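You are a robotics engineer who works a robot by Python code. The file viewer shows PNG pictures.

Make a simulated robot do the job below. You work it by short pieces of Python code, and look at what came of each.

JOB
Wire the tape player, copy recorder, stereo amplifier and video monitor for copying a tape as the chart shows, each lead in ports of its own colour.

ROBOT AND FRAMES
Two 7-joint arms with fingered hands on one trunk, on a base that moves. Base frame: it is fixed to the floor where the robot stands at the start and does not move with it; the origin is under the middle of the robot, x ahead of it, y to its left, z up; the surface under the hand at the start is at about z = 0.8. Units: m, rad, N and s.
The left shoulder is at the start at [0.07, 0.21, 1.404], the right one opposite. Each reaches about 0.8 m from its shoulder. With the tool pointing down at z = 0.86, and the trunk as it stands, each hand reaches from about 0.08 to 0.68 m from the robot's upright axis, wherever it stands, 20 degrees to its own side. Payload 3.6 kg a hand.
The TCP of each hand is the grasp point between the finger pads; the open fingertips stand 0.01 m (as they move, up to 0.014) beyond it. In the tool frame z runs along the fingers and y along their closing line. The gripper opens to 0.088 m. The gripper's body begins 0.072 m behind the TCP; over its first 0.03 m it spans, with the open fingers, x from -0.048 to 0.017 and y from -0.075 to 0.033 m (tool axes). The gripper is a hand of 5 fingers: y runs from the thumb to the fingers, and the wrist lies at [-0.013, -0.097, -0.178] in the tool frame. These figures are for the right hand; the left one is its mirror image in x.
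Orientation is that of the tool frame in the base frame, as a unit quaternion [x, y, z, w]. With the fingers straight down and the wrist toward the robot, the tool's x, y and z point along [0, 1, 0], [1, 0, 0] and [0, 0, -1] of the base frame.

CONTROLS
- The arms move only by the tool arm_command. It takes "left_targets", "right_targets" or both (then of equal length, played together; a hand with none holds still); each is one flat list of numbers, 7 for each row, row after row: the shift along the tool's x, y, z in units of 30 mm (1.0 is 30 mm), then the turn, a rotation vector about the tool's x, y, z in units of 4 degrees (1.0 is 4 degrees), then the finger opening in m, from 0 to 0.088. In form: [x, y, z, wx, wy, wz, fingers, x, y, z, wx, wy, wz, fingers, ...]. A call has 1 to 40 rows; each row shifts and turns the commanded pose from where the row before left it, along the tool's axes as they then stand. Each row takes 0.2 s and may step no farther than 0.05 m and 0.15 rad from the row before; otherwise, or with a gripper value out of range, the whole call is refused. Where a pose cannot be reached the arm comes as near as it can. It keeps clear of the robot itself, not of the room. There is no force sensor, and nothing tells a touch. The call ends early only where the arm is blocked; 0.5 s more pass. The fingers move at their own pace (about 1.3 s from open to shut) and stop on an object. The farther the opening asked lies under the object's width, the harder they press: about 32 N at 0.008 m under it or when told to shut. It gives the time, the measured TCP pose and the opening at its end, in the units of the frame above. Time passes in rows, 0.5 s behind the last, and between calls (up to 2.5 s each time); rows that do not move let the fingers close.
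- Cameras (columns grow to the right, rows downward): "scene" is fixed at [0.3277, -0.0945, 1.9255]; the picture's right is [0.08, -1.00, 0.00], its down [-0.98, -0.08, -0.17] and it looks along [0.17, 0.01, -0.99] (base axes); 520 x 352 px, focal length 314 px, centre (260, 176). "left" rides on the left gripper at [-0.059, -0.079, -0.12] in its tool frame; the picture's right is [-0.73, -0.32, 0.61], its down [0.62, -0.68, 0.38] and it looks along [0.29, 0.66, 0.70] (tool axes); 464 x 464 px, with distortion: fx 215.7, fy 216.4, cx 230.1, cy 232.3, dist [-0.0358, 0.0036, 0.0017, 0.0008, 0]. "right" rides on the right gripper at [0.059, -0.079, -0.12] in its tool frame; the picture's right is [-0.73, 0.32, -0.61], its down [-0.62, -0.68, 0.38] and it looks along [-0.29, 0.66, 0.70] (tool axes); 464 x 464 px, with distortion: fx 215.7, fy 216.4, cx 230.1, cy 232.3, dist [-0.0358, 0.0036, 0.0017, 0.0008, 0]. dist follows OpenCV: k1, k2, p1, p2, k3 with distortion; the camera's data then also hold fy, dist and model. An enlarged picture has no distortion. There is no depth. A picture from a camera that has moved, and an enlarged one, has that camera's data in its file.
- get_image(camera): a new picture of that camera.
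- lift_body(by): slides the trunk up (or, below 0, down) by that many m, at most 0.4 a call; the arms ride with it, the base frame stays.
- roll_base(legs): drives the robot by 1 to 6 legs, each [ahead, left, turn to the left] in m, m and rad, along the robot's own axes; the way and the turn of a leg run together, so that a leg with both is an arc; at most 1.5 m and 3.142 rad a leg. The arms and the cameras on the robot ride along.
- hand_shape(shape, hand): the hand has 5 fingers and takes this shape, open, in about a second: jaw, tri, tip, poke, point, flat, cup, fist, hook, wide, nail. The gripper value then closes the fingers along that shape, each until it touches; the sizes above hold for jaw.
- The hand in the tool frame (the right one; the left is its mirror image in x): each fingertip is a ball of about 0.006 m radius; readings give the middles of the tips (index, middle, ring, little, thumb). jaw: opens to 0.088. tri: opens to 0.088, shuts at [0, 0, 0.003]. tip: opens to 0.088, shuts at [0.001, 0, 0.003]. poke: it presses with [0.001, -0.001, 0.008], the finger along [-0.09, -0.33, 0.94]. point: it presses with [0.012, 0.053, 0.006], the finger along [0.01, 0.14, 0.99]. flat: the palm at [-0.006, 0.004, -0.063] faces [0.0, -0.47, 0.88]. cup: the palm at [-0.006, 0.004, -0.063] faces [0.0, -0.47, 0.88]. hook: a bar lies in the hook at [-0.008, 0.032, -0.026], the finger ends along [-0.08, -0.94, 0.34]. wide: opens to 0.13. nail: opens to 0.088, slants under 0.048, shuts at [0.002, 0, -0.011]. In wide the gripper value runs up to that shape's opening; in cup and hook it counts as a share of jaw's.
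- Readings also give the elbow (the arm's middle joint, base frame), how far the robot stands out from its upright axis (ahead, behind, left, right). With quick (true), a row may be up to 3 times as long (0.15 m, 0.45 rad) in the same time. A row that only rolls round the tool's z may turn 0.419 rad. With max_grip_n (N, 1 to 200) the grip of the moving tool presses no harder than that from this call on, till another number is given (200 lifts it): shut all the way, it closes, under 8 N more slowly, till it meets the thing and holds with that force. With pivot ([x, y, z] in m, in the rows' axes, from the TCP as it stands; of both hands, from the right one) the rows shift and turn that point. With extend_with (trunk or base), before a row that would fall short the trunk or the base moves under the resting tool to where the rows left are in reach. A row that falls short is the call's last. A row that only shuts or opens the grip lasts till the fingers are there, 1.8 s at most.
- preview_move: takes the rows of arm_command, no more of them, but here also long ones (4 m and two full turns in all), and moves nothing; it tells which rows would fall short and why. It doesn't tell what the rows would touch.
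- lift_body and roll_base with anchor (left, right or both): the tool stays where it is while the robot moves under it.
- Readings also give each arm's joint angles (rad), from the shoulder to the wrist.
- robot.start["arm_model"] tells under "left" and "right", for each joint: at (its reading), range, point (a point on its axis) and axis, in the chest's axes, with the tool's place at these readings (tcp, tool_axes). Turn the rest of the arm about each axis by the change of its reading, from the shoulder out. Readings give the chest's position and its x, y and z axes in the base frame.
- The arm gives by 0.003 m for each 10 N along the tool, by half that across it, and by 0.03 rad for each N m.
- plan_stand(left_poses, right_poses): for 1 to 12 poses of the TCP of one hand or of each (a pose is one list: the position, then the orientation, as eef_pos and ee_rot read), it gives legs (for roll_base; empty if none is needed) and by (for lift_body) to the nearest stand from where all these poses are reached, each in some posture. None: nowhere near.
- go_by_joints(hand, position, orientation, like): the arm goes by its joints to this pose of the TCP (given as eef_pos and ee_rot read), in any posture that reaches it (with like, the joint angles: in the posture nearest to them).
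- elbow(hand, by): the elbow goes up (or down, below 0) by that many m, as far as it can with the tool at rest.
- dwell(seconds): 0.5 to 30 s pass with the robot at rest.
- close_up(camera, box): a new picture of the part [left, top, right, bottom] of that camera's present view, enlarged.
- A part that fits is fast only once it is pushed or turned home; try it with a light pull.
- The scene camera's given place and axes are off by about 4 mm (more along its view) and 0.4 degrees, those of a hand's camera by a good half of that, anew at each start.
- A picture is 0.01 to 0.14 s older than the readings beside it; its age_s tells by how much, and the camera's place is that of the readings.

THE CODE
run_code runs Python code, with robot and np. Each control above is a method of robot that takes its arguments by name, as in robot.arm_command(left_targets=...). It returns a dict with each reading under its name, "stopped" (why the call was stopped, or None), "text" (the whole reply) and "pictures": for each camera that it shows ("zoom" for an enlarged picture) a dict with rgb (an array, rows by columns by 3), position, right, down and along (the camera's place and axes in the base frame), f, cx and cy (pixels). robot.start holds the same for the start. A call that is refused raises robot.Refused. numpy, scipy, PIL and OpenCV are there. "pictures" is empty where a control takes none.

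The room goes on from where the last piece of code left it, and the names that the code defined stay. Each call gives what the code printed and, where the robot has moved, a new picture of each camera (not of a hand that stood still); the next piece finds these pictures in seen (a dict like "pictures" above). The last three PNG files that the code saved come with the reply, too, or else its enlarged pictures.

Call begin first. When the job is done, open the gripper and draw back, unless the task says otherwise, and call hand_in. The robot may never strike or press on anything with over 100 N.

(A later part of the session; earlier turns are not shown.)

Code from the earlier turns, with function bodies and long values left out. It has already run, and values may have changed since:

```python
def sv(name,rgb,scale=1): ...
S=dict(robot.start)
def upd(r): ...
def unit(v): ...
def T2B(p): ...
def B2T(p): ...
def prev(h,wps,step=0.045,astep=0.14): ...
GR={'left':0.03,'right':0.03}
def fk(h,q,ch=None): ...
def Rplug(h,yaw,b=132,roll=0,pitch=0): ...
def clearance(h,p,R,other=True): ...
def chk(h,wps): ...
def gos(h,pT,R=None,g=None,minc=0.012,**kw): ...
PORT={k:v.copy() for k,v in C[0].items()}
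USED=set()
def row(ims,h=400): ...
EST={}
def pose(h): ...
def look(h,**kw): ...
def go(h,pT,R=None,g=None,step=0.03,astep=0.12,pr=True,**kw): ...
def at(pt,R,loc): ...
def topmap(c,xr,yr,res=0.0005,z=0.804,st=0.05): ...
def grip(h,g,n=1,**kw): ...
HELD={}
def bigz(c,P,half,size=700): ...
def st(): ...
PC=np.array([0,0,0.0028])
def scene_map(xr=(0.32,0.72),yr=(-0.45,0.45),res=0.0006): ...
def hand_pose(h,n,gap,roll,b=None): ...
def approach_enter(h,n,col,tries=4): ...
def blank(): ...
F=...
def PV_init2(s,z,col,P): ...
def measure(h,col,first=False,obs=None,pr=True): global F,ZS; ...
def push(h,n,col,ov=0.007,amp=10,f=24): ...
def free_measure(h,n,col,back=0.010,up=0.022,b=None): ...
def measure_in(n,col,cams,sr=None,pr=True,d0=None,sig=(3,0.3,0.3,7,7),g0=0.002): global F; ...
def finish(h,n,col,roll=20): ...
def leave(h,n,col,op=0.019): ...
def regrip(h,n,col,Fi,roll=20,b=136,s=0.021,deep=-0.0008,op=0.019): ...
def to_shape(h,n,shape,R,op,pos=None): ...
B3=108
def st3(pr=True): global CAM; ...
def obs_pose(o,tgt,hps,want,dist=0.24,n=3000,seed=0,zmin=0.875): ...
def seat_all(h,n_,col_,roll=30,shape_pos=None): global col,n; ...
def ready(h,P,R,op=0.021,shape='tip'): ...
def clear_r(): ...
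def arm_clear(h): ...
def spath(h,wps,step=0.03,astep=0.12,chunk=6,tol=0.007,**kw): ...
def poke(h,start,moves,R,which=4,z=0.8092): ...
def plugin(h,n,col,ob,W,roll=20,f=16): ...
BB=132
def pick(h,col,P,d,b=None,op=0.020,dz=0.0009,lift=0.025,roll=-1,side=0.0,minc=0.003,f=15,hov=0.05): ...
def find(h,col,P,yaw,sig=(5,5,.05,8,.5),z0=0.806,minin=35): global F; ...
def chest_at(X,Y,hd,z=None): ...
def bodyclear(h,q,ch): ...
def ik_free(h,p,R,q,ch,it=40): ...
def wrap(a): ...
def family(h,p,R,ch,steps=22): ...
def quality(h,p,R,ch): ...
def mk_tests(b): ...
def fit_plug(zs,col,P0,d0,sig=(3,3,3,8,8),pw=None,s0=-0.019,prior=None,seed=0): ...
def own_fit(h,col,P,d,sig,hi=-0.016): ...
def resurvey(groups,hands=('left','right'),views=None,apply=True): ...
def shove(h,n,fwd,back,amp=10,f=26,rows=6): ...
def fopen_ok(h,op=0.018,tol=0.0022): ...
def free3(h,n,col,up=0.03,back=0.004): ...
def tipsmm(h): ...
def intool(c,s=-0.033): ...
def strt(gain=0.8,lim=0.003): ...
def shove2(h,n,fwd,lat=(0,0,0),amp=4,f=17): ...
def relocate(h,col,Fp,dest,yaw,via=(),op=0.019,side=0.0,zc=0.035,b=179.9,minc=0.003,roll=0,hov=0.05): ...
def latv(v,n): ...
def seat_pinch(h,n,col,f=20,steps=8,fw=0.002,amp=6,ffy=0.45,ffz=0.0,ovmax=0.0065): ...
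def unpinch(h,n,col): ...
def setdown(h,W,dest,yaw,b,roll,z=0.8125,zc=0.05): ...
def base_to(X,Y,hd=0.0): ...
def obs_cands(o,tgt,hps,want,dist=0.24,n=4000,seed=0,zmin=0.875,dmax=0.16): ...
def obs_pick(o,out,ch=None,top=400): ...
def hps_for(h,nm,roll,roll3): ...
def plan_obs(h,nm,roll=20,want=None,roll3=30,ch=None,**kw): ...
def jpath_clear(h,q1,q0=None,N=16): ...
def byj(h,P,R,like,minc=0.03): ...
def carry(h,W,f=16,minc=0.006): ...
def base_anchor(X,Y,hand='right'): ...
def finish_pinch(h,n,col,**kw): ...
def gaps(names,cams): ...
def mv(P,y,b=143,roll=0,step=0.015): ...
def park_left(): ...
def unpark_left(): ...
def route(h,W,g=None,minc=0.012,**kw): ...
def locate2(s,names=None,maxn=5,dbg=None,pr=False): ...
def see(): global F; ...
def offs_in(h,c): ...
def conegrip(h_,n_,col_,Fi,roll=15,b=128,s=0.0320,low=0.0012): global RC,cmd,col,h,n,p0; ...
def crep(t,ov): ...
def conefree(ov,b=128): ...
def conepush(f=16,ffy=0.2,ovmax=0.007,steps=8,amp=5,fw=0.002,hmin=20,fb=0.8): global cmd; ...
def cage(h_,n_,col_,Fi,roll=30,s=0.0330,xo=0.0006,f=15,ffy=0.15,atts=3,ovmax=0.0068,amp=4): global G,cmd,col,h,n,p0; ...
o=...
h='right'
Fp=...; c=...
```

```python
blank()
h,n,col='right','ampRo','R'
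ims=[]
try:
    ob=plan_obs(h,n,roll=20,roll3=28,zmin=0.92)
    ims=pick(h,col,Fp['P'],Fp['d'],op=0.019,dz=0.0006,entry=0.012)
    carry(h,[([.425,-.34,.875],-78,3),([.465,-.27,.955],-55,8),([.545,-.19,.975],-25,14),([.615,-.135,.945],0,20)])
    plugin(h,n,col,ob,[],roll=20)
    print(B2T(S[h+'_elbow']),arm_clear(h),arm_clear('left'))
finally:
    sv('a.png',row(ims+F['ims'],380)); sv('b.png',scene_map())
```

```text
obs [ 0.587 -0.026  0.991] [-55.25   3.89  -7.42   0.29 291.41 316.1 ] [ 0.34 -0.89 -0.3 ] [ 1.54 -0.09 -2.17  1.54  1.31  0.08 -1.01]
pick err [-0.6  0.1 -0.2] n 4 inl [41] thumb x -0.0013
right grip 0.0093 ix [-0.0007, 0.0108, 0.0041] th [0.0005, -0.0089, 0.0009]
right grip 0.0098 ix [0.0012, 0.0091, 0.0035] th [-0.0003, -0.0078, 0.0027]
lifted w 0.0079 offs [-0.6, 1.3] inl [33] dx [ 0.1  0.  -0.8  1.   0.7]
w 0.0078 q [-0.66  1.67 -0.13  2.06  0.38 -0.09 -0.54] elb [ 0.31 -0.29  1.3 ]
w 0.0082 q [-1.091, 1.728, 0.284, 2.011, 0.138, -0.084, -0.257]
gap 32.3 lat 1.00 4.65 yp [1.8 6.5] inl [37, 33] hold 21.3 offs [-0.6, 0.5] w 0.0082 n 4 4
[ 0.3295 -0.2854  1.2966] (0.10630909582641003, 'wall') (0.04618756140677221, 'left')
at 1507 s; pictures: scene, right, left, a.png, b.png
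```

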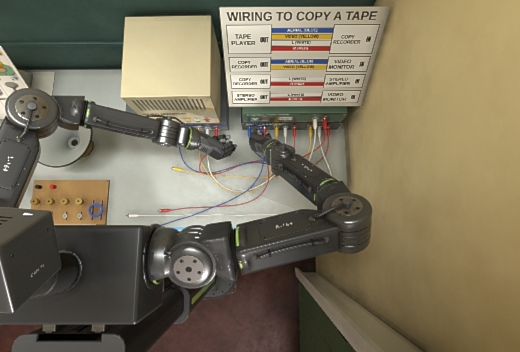

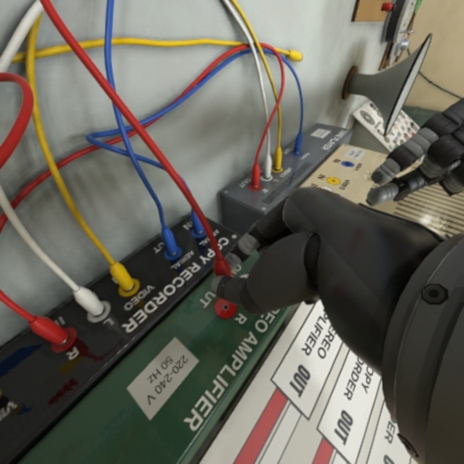

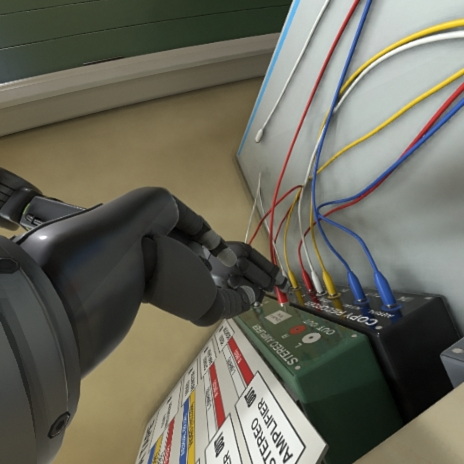

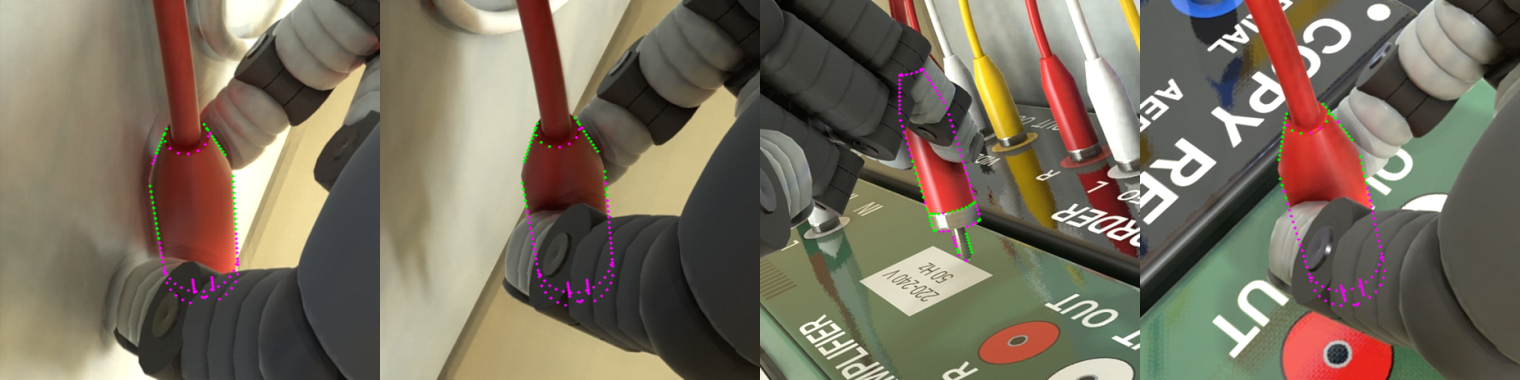

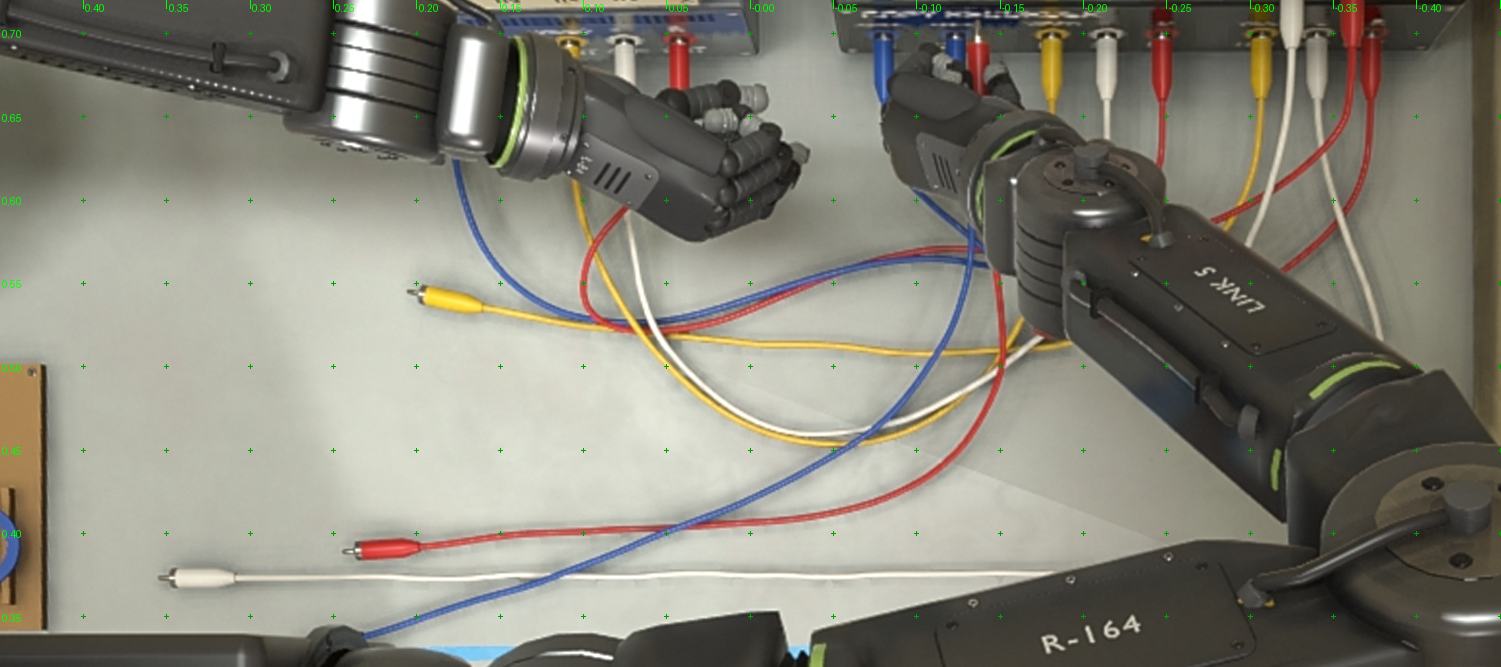

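```python
blank()
ims=[]
try:
    upd(robot.elbow(hand='right',by=-0.07)); EST.clear(); print(S['right_joint angles'],B2T(S['right_elbow']),arm_clear('right'))
    measure(h,col)
    approach_enter(h,n,col); print(S[h+'_joint angles'],arm_clear(h),clearance(h,*pose(h)))
    Fi,ims=finish_pinch(h,n,col,amp=6,ffy=0.2,steps=10,ovmax=0.0055)
finally:
    sv('a.png',row(ims or F['ims'],450))
```

```text
[-1.145, 1.726, 0.335, 2.007, 0.126, -0.087, -0.25] [ 0.3295 -0.2854  1.2966] (0.1043316672887631, 'wall')
gap 32.0 lat 0.03 4.34 yp [1.7 6.5] inl [37, 32] hold 21.2 offs [-0.6, 0.5] w 0.0082 n 4 4
gap 13.3 lat 1.71 0.38 yp [0.3 0.1] inl [36, 27] hold 21.2 offs [-0.5, 0.6] w 0.0082 n 4 4
gap 6.5 lat -0.27 -0.19 yp [-0.8  2.2] inl [36, 24] hold 19.8 offs [0.0, 1.2] w 0.0079 n 4 4
[-1.108, 1.953, 0.267, 1.908, 0.274, -0.03, -0.134] (0.09218283156256696, 'chart') (0.026478100831316506, 'right:lit')
gap 5.9 lat -0.32 -0.10 yp [-0.  -0.1] inl [35, 29] hold 19.6 offs [-0.4, 1.5] w 0.0064 n 4 4
    overdrive 1.3 drift [ 0.  -0.2  0.2]
gap 5.1 lat -0.50 -0.15 yp [-0.2  1.8] inl [34, 25] hold 18.7 offs [-0.1, 1.6] w 0.0065 n 4 4
    overdrive 1.7 drift [ 0.   0.2 -0.5]
gap 4.6 lat -0.25 -0.20 yp [0.6 0.1] inl [36, 30] hold 18.3 offs [0.0, 1.7] w 0.0065 n 4 4
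    overdrive 2.7 drift [ 0.   0.5 -0.1]
gap 4.1 lat -0.12 -0.26 yp [1.4 0.6] inl [32, 28] hold 17.6 offs [0.1, 1.7] w 0.0065 n 4 4
    overdrive 3.5 drift [ 0.   0.5 -0.4]
gap 1.7 lat 0.16 -0.12 yp [2.6 0.4] inl [26, 31] hold 17.3 offs [0.2, 1.8] w 0.0063 n 4 4
    overdrive 2.7 drift [ 0.   0.6 -0.4]
gap 0.1 lat 0.34 -0.30 yp [ 2.4 -2.9] inl [24, 33] hold 17.2 offs [-0.2, 1.8] w 0.0063 n 4 4
    overdrive 2.9 drift [0.  0.7 0.8]
gap -0.2 lat 0.12 -0.04 yp [ 0.1 -0.6] inl [23, 34] hold 17.1 offs [0.2, 1.8] w 0.0063 n 4 4
right grip 0.0201 ix [-0.0001, 0.0148, 0.0029] th [-0.0001, -0.0158, 0.0022]
ampRo free: gap -0.1 yp [0.  0.4] inl [66, 69]
at 1530 s; pictures: scene, right, a.png
```

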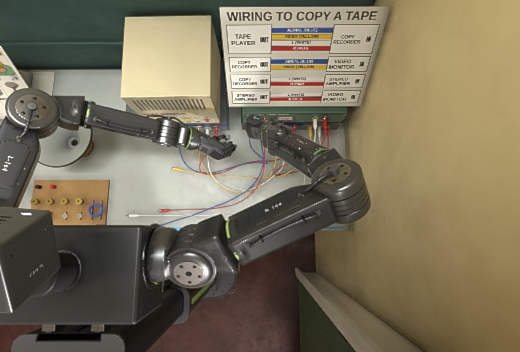

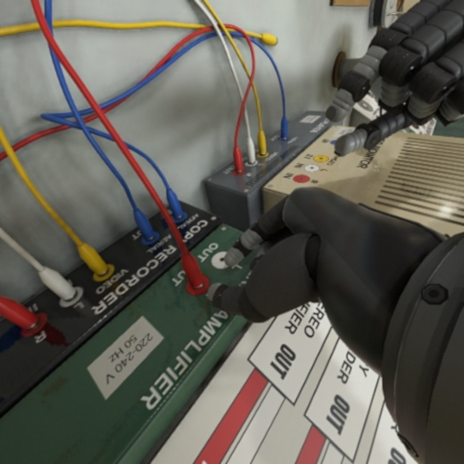

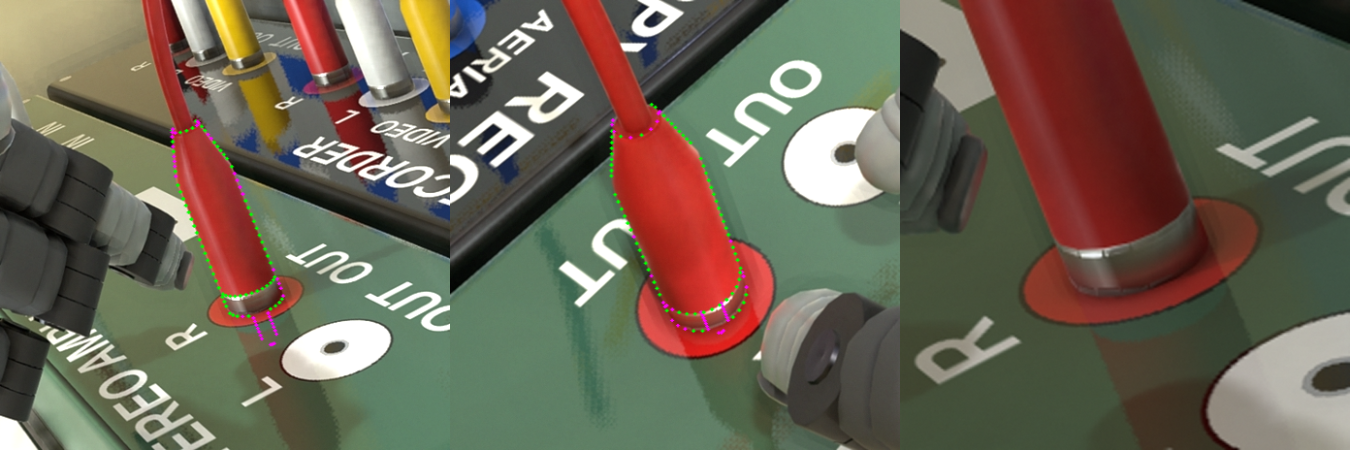

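```python
blank()
USED.add('ampRo'); h='right'
gos(h,[.60,-.15,1.01],Rplug(h,-5,b=134,roll=18))
gos('left',[.56,.08,1.01],Rplug('left',-55,b=132,roll=5),pr=False)
W=[(T2B([.50,.16,.97]),Rplug('left',-80,b=140,roll=0),GR['left'])]
print(prev('left',W)[:200],chk('left',W))
spath('left',W); print(S['left_joint angles'],arm_clear('left'))
o=look('left',maxn=4)
sv('a.png',topmap(o.img(),(0.28,0.50),(0.10,0.40),0.0004,z=0.806))
```

```text
right at [ 0.601 -0.149  1.01 ] q [-0.02  1.88 -0.72  2.22  0.3  -0.06 -0.21] elb [ 0.29 -0.28  1.37]
every row is in reach
left fingertips at the last pose, as now bent (base frame): [[0.472, 0.193, 0.969], [0.485, 0.219, 1.006], [0.489, 0.213, 1.02], [0.491, 0.21, 1.031], [0.503, 0.202, 0.97]] (0.043719618331512874, 'left:wrist')
[1.85, 0.061, -2.566, 1.923, 0.517, 0.485, -0.333] (0.05104420203791051, 'left')
at 1535 s; pictures: scene, right, left, a.png
```

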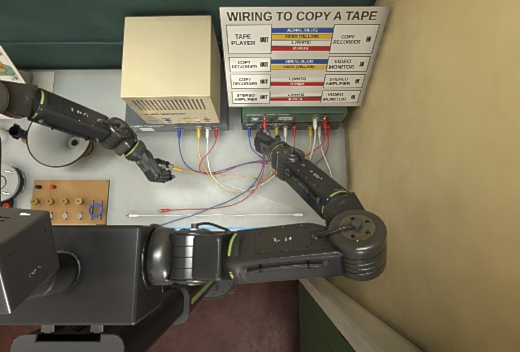

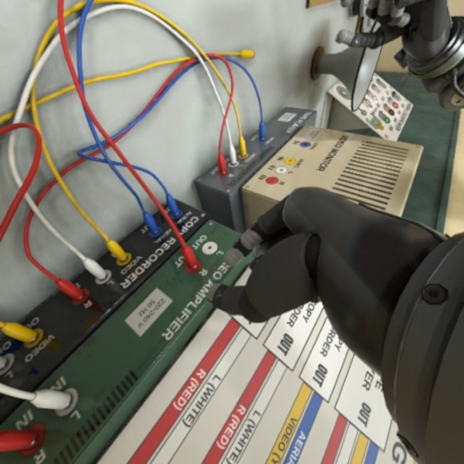

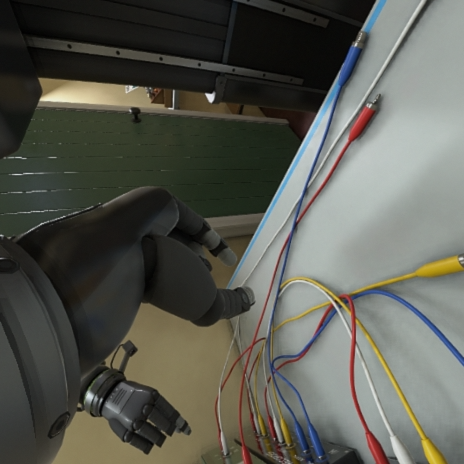

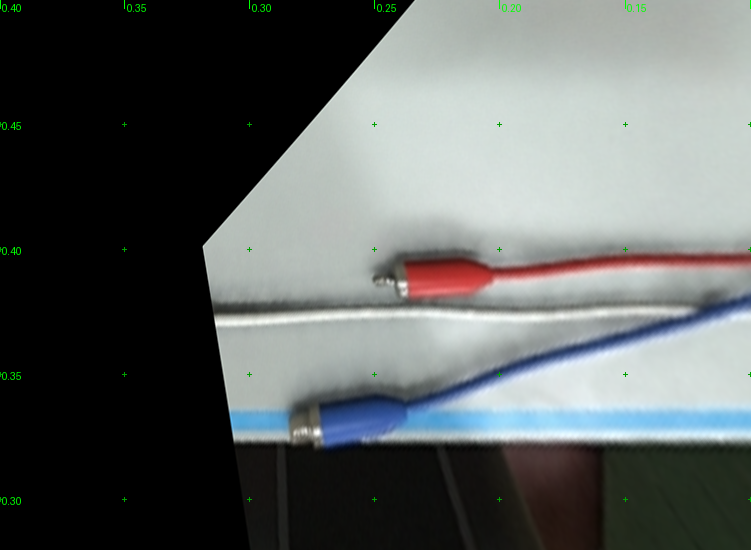

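```python
blank()
for st_ in ((.12,.26,0),(.14,.25,0)):
    ch=chest_at(*st_); print(st_)
    for n_ in ('ampLo','monR','monL','monV','monA'):
        p,R=hand_pose('right',n_,0,20); R3=Rplug('right',0,b=B3,roll=25); p3=T2B(PORT[n_]-[.035,0,0]); v,q=quality('right',p,R,ch)
        print(' ',n_,np.round(v,2),q.round(1),np.round(quality('right',p3,R3,ch)[0],2))
    for P,y in (([.376,-.253],-90),([.333,.255],100),([.41,.22],90),([.375,.30],90),([.52,.17],45),([.545,.18],80)):
        R=Rplug('right',y,b=132,roll=-1); p=T2B(at([*P,.807],R,PC)); v,q=quality('right',p,R,ch); print(' ',P,y,round(v,2),None if q is None else (q.round(1),B2T(fk('right',q,ch)[2][3]).round(2)))
```

```text
(0.12, 0.26, 0)
  ampLo 0.9 [ 0.8  1.2 -1.3  1.6  1.6 -0.4 -1.8] 0.88
  monR 0.69 [ 1.2  1.  -1.8  1.8  0.6 -0.5 -0.6] 0.65
  monL 0.68 [ 1.2  0.9 -1.8  1.8  0.5 -0.5 -0.5] 0.64
  monV 0.69 [ 1.2  0.8 -1.8  1.8  0.5 -0.6 -0.4] 0.63
  monA 0.7 [ 1.2  0.6 -1.8  1.8  0.4 -0.7 -0.3] 0.67
  [0.376, -0.253] -90 0.44 (array([-0.7,  0.3,  0.4,  1.8, -0.6, -0.5,  0.2]), array([ 0.02, -0.04,  1.05]))
  [0.333, 0.255] 100 0.5 (array([ 0.9,  0.5, -2. ,  1.6, -1. ,  0.9,  0.1]), array([ 0.4 , -0.08,  1.12]))
  [0.41, 0.22] 90 0.49 (array([ 1. ,  0.6, -2. ,  1.4, -0.7,  0.9, -0. ]), array([ 0.41, -0.09,  1.14]))
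  [0.375, 0.3] 90 0.61 (array([ 0.9,  0.4, -1.9,  1.5, -0.9,  0.8,  0.2]), array([ 0.41, -0.05,  1.11]))
  [0.52, 0.17] 45 0.86 (array([ 0.8,  0.8, -1.7,  1.5, -0.6,  0.5,  0.1]), array([ 0.35, -0.15,  1.13]))
  [0.545, 0.18] 80 0.23 (array([ 1.1,  0.3, -2.3,  0.9, -0.2,  1.2, -0.3]), array([ 0.45, -0.04,  1.16]))
(0.14, 0.25, 0)
  ampLo 0.81 [ 0.7  1.2 -1.2  1.7  1.4 -0.4 -1.7] 0.8
  monR 0.61 [ 1.2  1.  -1.9  1.9  0.4 -0.5 -0.4] 0.58
  monL 0.61 [ 1.2  0.9 -1.9  1.9  0.4 -0.6 -0.3] 0.57
  monV 0.61 [ 1.2  0.8 -1.9  1.9  0.3 -0.6 -0.2] 0.57
  monA 0.65 [ 1.3  0.6 -1.9  1.9  0.3 -0.7 -0.1] 0.61
  [0.376, -0.253] -90 0.41 (array([-0.7,  0.2,  0.4,  1.8, -0.6, -0.5,  0.2]), array([ 0.03, -0.04,  1.06]))
  [0.333, 0.255] 100 0.55 (array([ 0.9,  0.5, -2. ,  1.6, -1. ,  0.8,  0.2]), array([ 0.42, -0.08,  1.12]))
  [0.41, 0.22] 90 0.52 (array([ 1. ,  0.5, -2.1,  1.5, -0.7,  0.9, -0. ]), array([ 0.43, -0.1 ,  1.14]))
  [0.375, 0.3] 90 0.59 (array([ 0.8,  0.4, -1.9,  1.5, -1. ,  0.8,  0.3]), array([ 0.42, -0.06,  1.1 ]))
  [0.52, 0.17] 45 0.87 (array([ 0.7,  0.8, -1.6,  1.5, -0.7,  0.5,  0.2]), array([ 0.35, -0.16,  1.12]))
  [0.545, 0.18] 80 0.31 (array([ 1.1,  0.4, -2.1,  1. , -0.3,  1.1, -0.2]), array([ 0.46, -0.07,  1.16]))
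at 1535 s; pictures: none, as the robot has not moved
```

```python
blank()
try:
    base_to(.13,.26)
    hl='left'; Rk=Rplug(hl,-80,b=150,roll=0)
    W=[(T2B([.42,.24,.93]),Rk,0.0)]
    print(B2T(pose(hl)[0]),prev(hl,W+[(T2B([.315,.255,.86]),Rk,0.0),(T2B([.315,.255,.812]),Rk,0.0),(T2B([.41,.21,.812]),Rk,0.0)])[:300])
    gos(hl,[.42,.24,.93],Rk); upd(robot.hand_shape(shape='poke',hand=hl)); GR[hl]=0.0; grip(hl,0.0)
    gos(hl,[.36,.24,.875],Rk)
    Fb=find(hl,'B',[.331,.276],100,sig=(5,5,.05,8,.5),minin=20); i1=F['ims'][0]
    Fr=find(hl,'R',[.388,.241],93,sig=(5,5,.05,8,.5),minin=20); i2=F['ims'][0]
finally:
    o=look('left',maxn=4)
    sv('a.png',row([o.img()['rgb'],topmap(o.img(),(0.28,0.46),(0.12,0.34),0.0004,z=0.806)],460))
```

```text
base [0.1354 0.2597 1.3004] 0.0 None
[0.4335 0.1955 0.9676] every row is in reach
left fingertips at the last pose, as now bent (base frame): [[0.377, 0.237, 0.81], [0.393, 0.257, 0.851], [0.397, 0.249, 0.863], [0.399, 0.243, 0.873], [0.409, 0.246, 0.811]]
left at [0.42  0.241 0.932] q [ 1.77  0.14 -2.57  1.93  0.07  0.43  0.09] elb [0.5  0.5  1.34]
left grip 0.0 ix [-0.002, -0.0008, 0.0028] th [-0.0052, -0.0024, -0.0338]
left at [0.361 0.24  0.874] q [ 1.58  0.14 -2.56  1.98 -0.13  0.22  0.19] elb [0.51 0.5  1.27]
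found [0.3311 0.2741 0.806 ] [99.9  0. ] [90] n 0 raw z,pitch [0.806 0.7  ]
found [0.3897 0.241  0.806 ] [93.6  0. ] [77] n 0 raw z,pitch [0.806 0.1  ]
at 1542 s; pictures: scene, right, left, a.png
```

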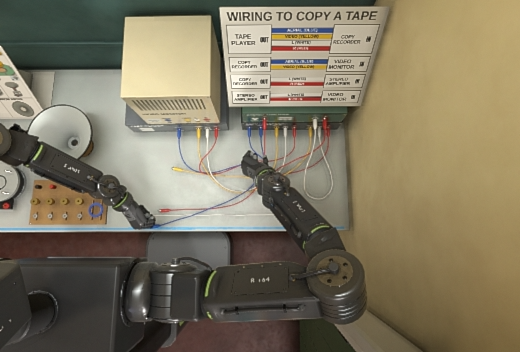

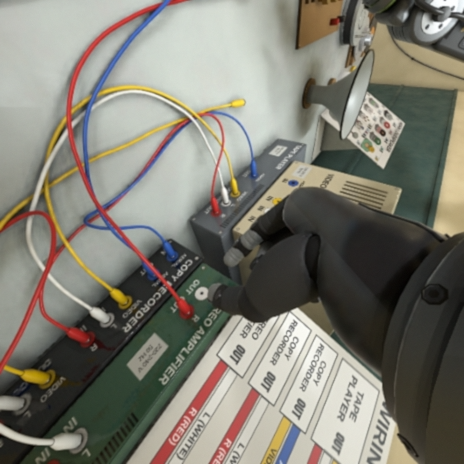

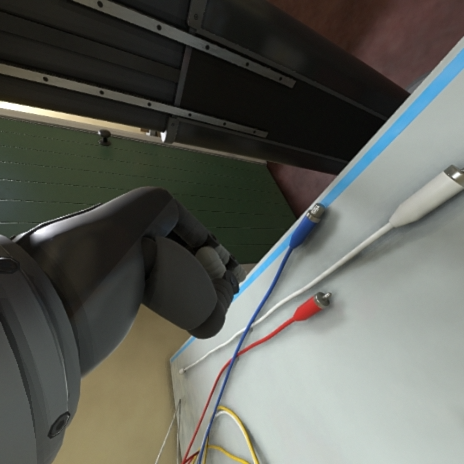

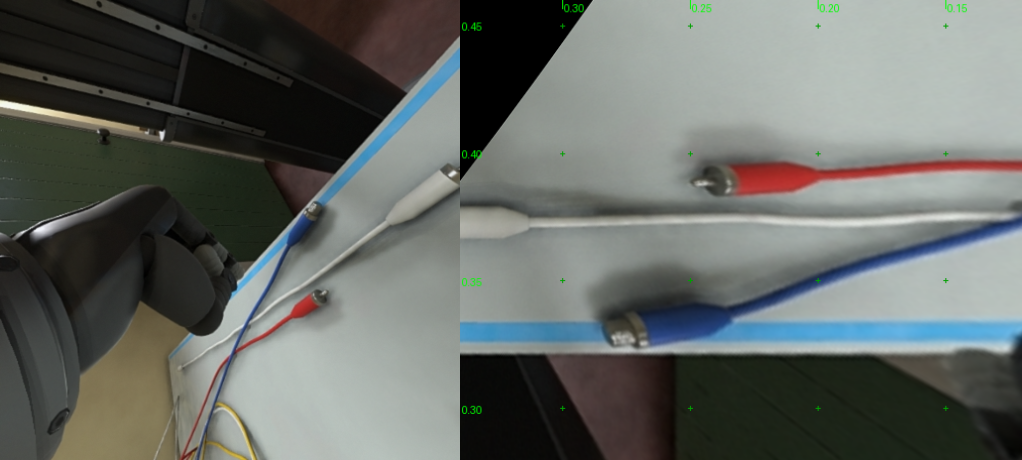

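```python
blank()
def poke1(h,R,start,end,z=0.809,zh=0.845):
    tv=np.array(S[h+'_fingertips'][0])
    gos(h,at([*start,zh],R,tv),R,pr=False,minc=0.004,step=0.02); go(h,at([*start,z+0.008],R,tv),R,pr=False,step=0.008); go(h,at([*start,z],R,tv),R,pr=False,step=0.004)
    go(h,at([*end,z],R,tv),R,pr=False,step=0.005); e=np.array(end)-0.004*unit(np.array(end)-np.array(start)); go(h,at([*e,z+0.002],R,tv),R,pr=False,step=0.005); go(h,at([*e,zh+0.01],R,tv),R,pr=False,step=0.015)
try:
    poke1(hl,Rk,(.313,.261),(.340,.261),z=0.8088)
    poke1(hl,Rk,(.381,.215),(.412,.215),z=0.8095)
    gos(hl,[.38,.24,.885],Rk)
finally:
    o=look('left',maxn=4)
    sv('a.png',topmap(o.img(),(0.28,0.46),(0.10,0.34),0.0004,z=0.806))
```

```text
left at [0.38  0.24  0.886] q [ 1.45  0.32 -2.34  1.94 -0.88  0.41  0.83] elb [0.49 0.55 1.24]
at 1557 s; pictures: scene, left, a.png
```

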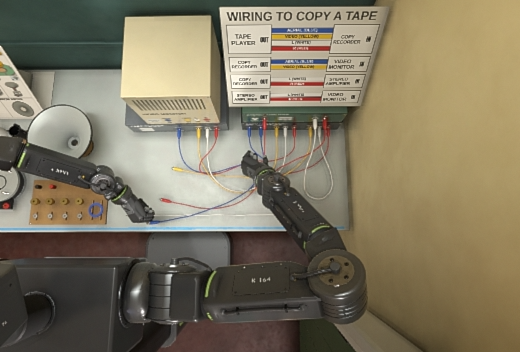

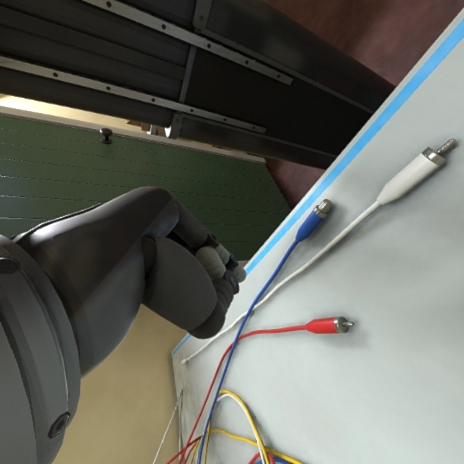

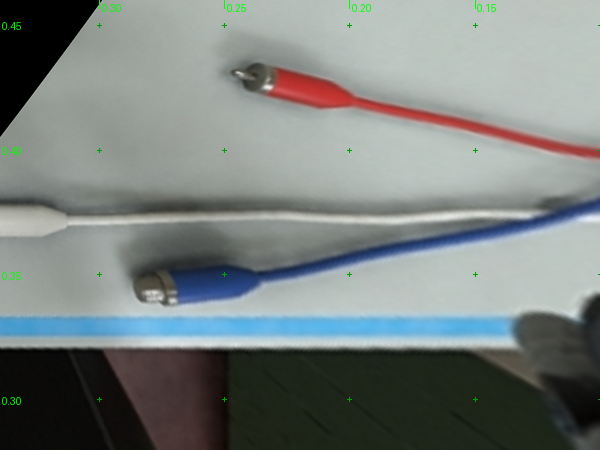

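```python
blank()
try:
    Rk=Rplug(hl,-25,b=150,roll=0)
    gos(hl,[.53,.19,.89],Rk)
    Fy=find(hl,'Y',[.545,.198],80,sig=(6,6,.05,8,.5),minin=20)
    T=Fy['P']-0.033*Fy['d']; nrm=np.array([Fy['d'][1],-Fy['d'][0],0]); s0=T+0.0145*nrm; print(T,s0)
    poke1(hl,Rk,s0[:2],(.478,.148),z=0.8085,zh=0.86)
    gos(hl,[.50,.20,.90],Rk)
finally:
    o=look('left',maxn=4)
    sv('a.png',topmap(o.img(),(0.38,0.62),(0.02,0.28),0.0005,z=0.806))
```

```text
left at [0.531 0.191 0.89 ] q [ 1.57  0.15 -2.45  1.8  -0.48 -0.25  1.26] elb [0.5  0.5  1.28]
found [0.543 0.203 0.806] [77.6  0. ] [78] n 4 raw z,pitch [0.806 0.   ]
[0.5359 0.1708 0.806 ] [0.55   0.1677 0.806 ]
left at [0.502 0.2   0.901] q [ 1.44  0.34 -2.26  1.93  0.15 -0.3   0.45] elb [0.49 0.55 1.24]
at 1570 s; pictures: scene, left, a.png
```

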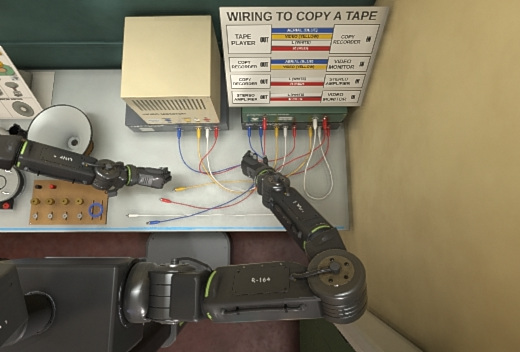

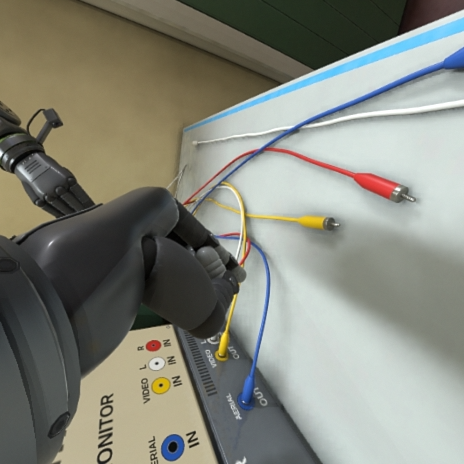

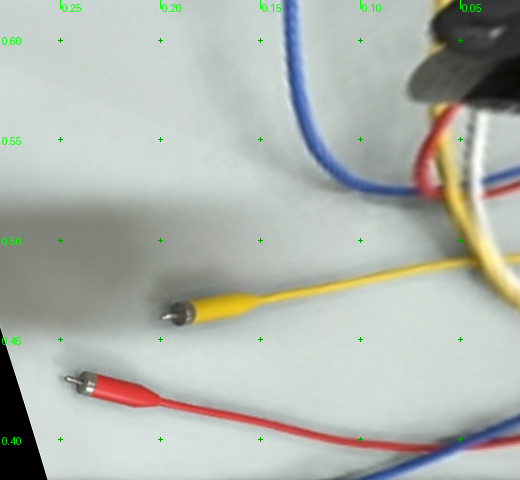

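```python
blank()
h,n,col='right','ampLo','W'
try:
    ready('left',[.56,.17,1.02],Rplug('left',-30,b=132,roll=5),op=0.02,shape='tip')
    route(h,[([.48,-.17,1.0],-50,132,5),([.40,-.23,.94],-85,132,0),([.378,-.25,.870],-90,132,-1)],g=0.019)
    Fp=find(h,'W',[.376,-.274],-90,sig=(6,6,.05,10,.5),minin=30)
    ob=plan_obs(h,n,roll=20,roll3=28,zmin=0.92)
finally:
    c=look(h,maxn=4)
    sv('a.png',F['ims'][0])
```

```text
left grip 0.019 ix [0.0003, 0.0167, 0.0037] th [0.0007, -0.0162, 0.0034]
right q [ 0.92  1.5  -2.27  2.07 -0.49 -1.34  1.56] elb [ 0.22 -0.25  1.26] (0.08846818452603532, 'frame')
found [ 0.3751 -0.2707  0.806 ] [-89.7   0. ] [72] n 4 raw z,pitch [0.806 0.1  ]
obs [0.587 0.006 0.991] [-55.25   3.89  -7.42   0.29 291.41 316.1 ] [ 0.34 -0.89 -0.3 ] [ 1.47 -0.11 -2.09  1.25  0.    0.26  0.25]
at 1580 s; pictures: scene, right, left, a.png
```

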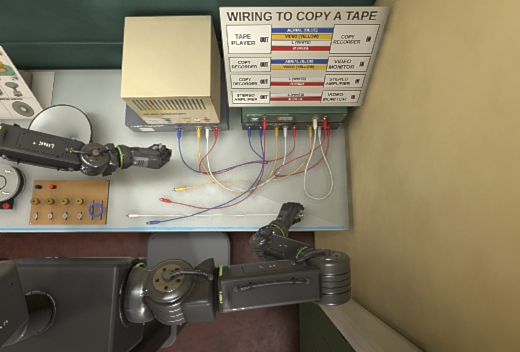

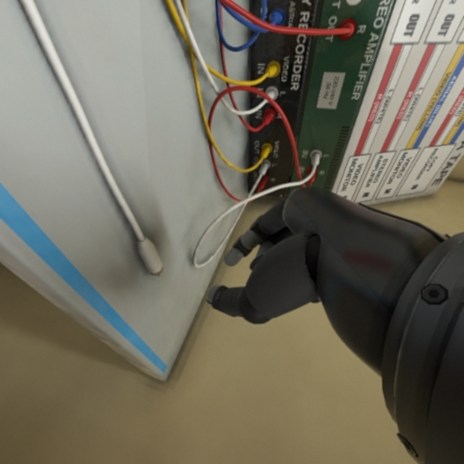

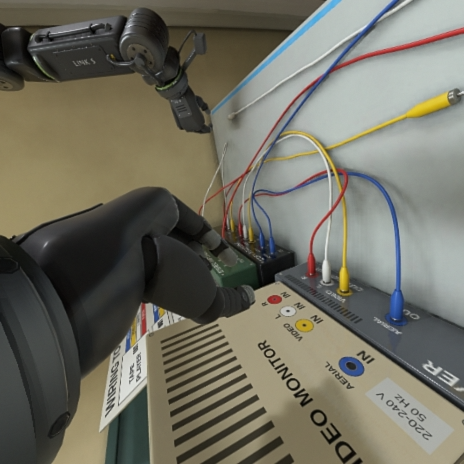

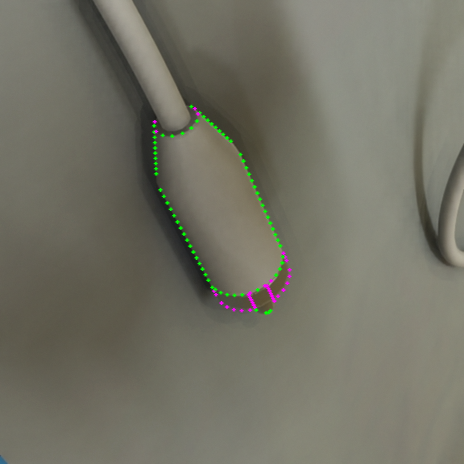

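```python
blank()
ims=[]
try:
    ims=pick(h,col,Fp['P'],Fp['d'],op=0.019,dz=0.0006)
    carry(h,[([.41,-.245,.875],-80,3),([.475,-.195,.96],-55,8),([.55,-.125,.978],-22,14),([.615,-.098,.948],0,20)])
    plugin(h,n,col,ob,[],roll=20)
    print(B2T(S[h+'_elbow']),arm_clear(h),arm_clear('left'))
finally:
    sv('a.png',row(ims+F['ims'],380)); sv('b.png',scene_map())
```

```text
pick err [ 1.6  0.7 -0.2] n 4 inl [39] thumb x -0.0001
right grip 0.0159 ix [0.0011, 0.0113, 0.0019] th [0.0001, -0.0094, 0.0004]
right grip 0.012 ix [-0.0002, 0.0092, 0.0025] th [0.0003, -0.008, 0.0013]
lifted w 0.0102 offs [-0.3, 1.3] inl [36] dx [ 0.2 -0.5  0.2  0.6  0.7]
w 0.003 q [ 0.77  1.43 -1.35  1.89  1.35 -0.28 -1.55] elb [ 0.26 -0.25  1.25]
Traceback (most recent call last):
  File "code203", line 5, in <module>
    carry(h,[([.41,-.245,.875],-80,3),([.475,-.195,.96],-55,8),([.55,-.125,.978],-22,14),([.615,-.098,.948],0,20)])
    ~~~~~^^^^^^^^^^^^^^^^^^^^^^^^^^^^^^^^^^^^^^^^^^^^^^^^^^^^^^^^^^^^^^^^^^^^^^^^^^^^^^^^^^^^^^^^^^^^^^^^^^^^^^^^^^
  File "code141", line 7, in carry
    if S[h+'_gripper_width']<0.005: raise Abort('lost the plug')
                                    ^^^^^^^^^^^^^^^^^^^^^^^^^^^^
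Abort: lost the plug
at 1592 s; pictures: scene, right, a.png, b.png
```

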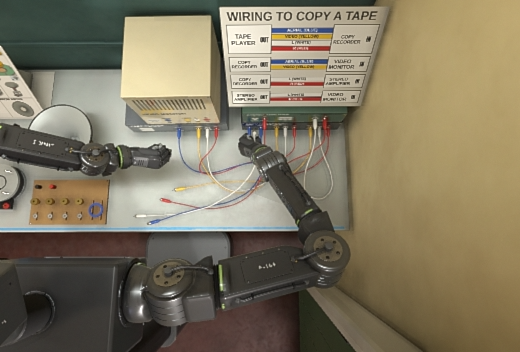

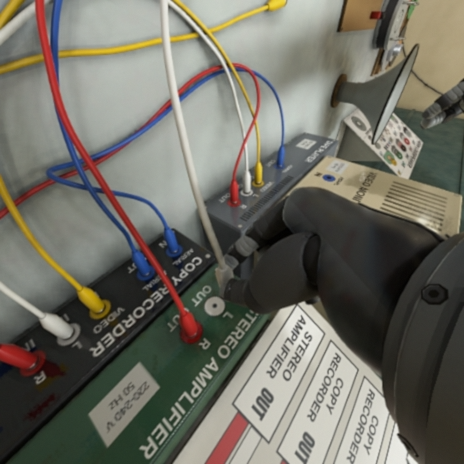

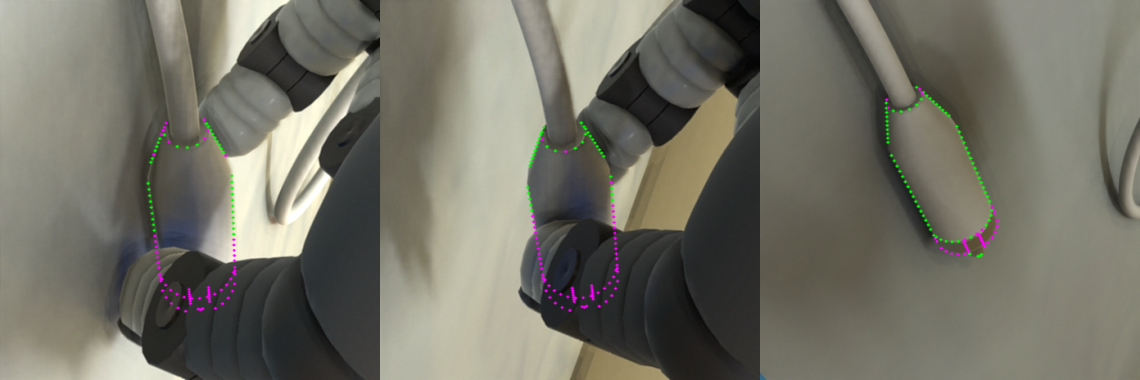

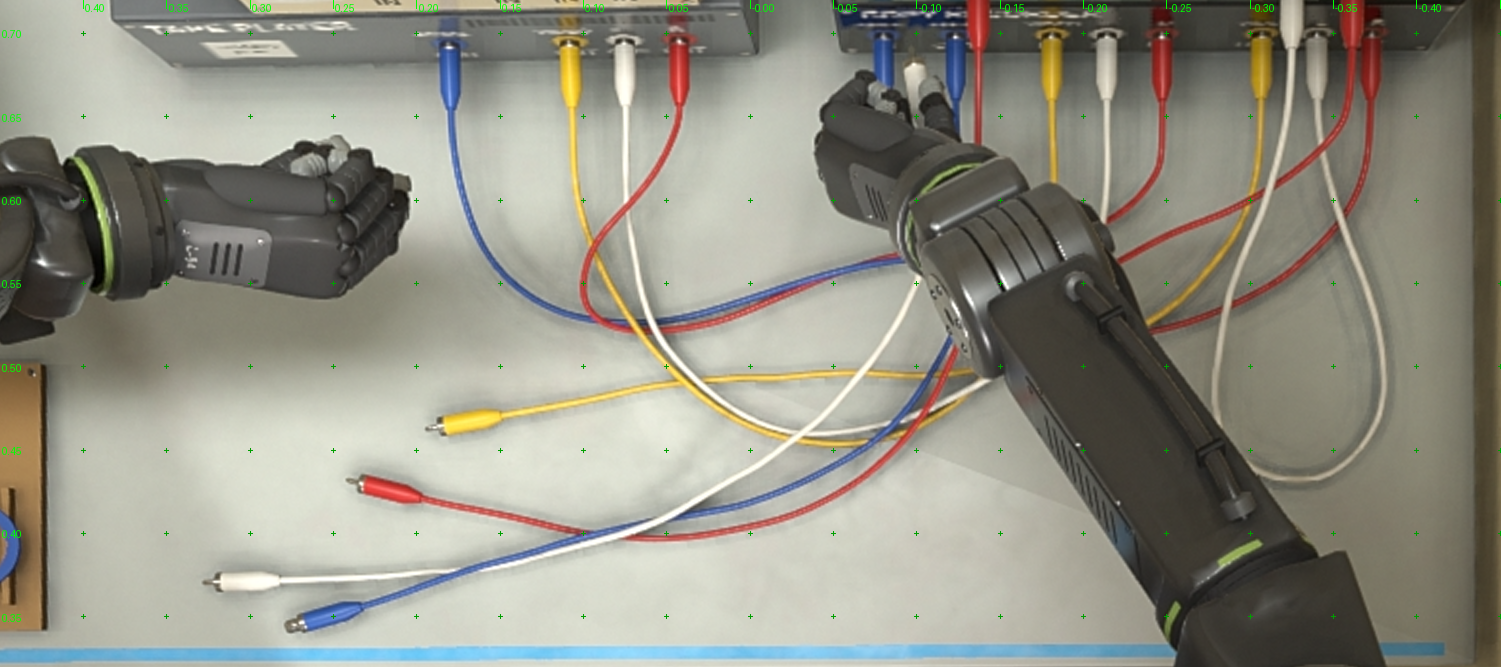

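```python
blank()
c=look(h,maxn=4); o=look('left',maxn=3); print(tipsmm(h),S[h+'_gripper_width'])
P=B2T(c.tool()[0])
sv('a.png',row([bigz(c,P,0.025)[1],bigz(o,P+[0.01,0,0],0.04)[1]],600))
```

```text
[[2.0, 8.2, 3.9], [-7.1, -2.3, -48.6], [-6.9, -8.4, 2.2]] 0.003
at 1592 s; pictures: a.png
```

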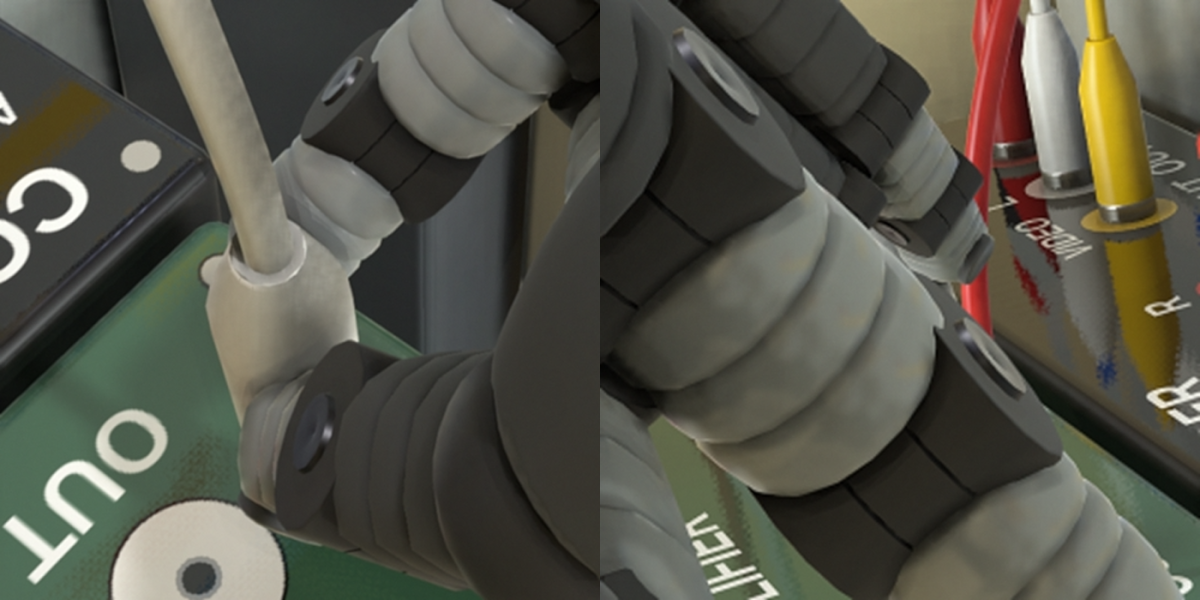

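```python
blank()
try:
    for P,y,r_ in (([.555,-.12,.965],-18,14),([.485,-.19,.94],-50,8),([.43,-.225,.87],-75,2)):
        R=Rplug(h,y,b=BB,roll=r_); gos(h,P,R,g=0.0,pr=False,max_grip_n=10,step=0.03,astep=0.14); print(tipsmm(h),S[h+'_gripper_width'])
finally:
    c=look(h,maxn=4); P=B2T(c.tool()[0])
    sv('a.png',bigz(c,P,0.025)[1])
```

```text
[[0.7, 5.8, 2.5], [-7.1, -2.3, -48.6], [-9.9, -7.6, 0.6]] 0.0032
[[1.9, 2.1, 3.1], [-8.9, -3.7, -40.0], [-2.9, -4.8, 2.2]] 0.0
[[2.3, -0.1, 1.5], [-6.9, -1.8, -48.8], [-5.7, -1.3, 1.3]] 0.0
at 1596 s; pictures: scene, right, a.png
```

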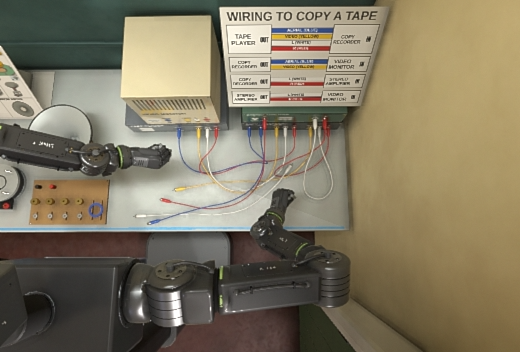

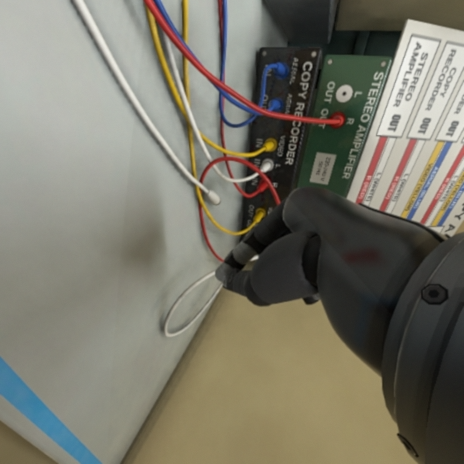

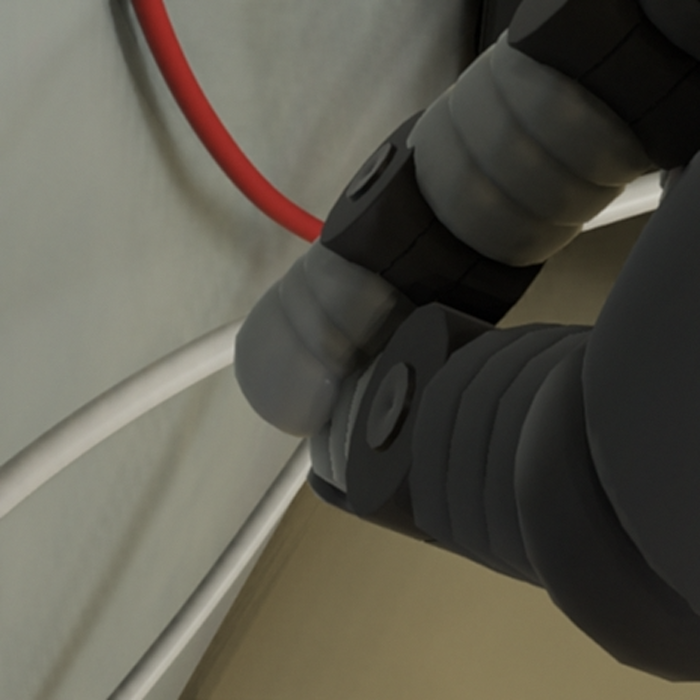

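```python
blank()
HELD.pop(h,None); grip(h,0.019,max_grip_n=15)
gos(h,[.45,-.20,.89],Rplug(h,-50,b=132,roll=0))
c=look(h,maxn=4); o=look('left',maxn=3)
sv('a.png',row([topmap(c.img(),(0.40,0.64),(-0.32,-0.06),0.0004,z=0.808),bigz(c,np.array([.53,-.2,.81]),0.07)[1]],600)); sv('b.png',scene_map())
```

```text
right grip 0.0178 ix [-0.0002, 0.0148, 0.0052] th [0.0, -0.0169, 0.0021]
right at [ 0.452 -0.201  0.891] q [ 0.51  1.61 -1.74  2.02 -1.04 -0.81  1.44] elb [ 0.2  -0.26  1.28]
at 1599 s; pictures: scene, right, a.png, b.png
```

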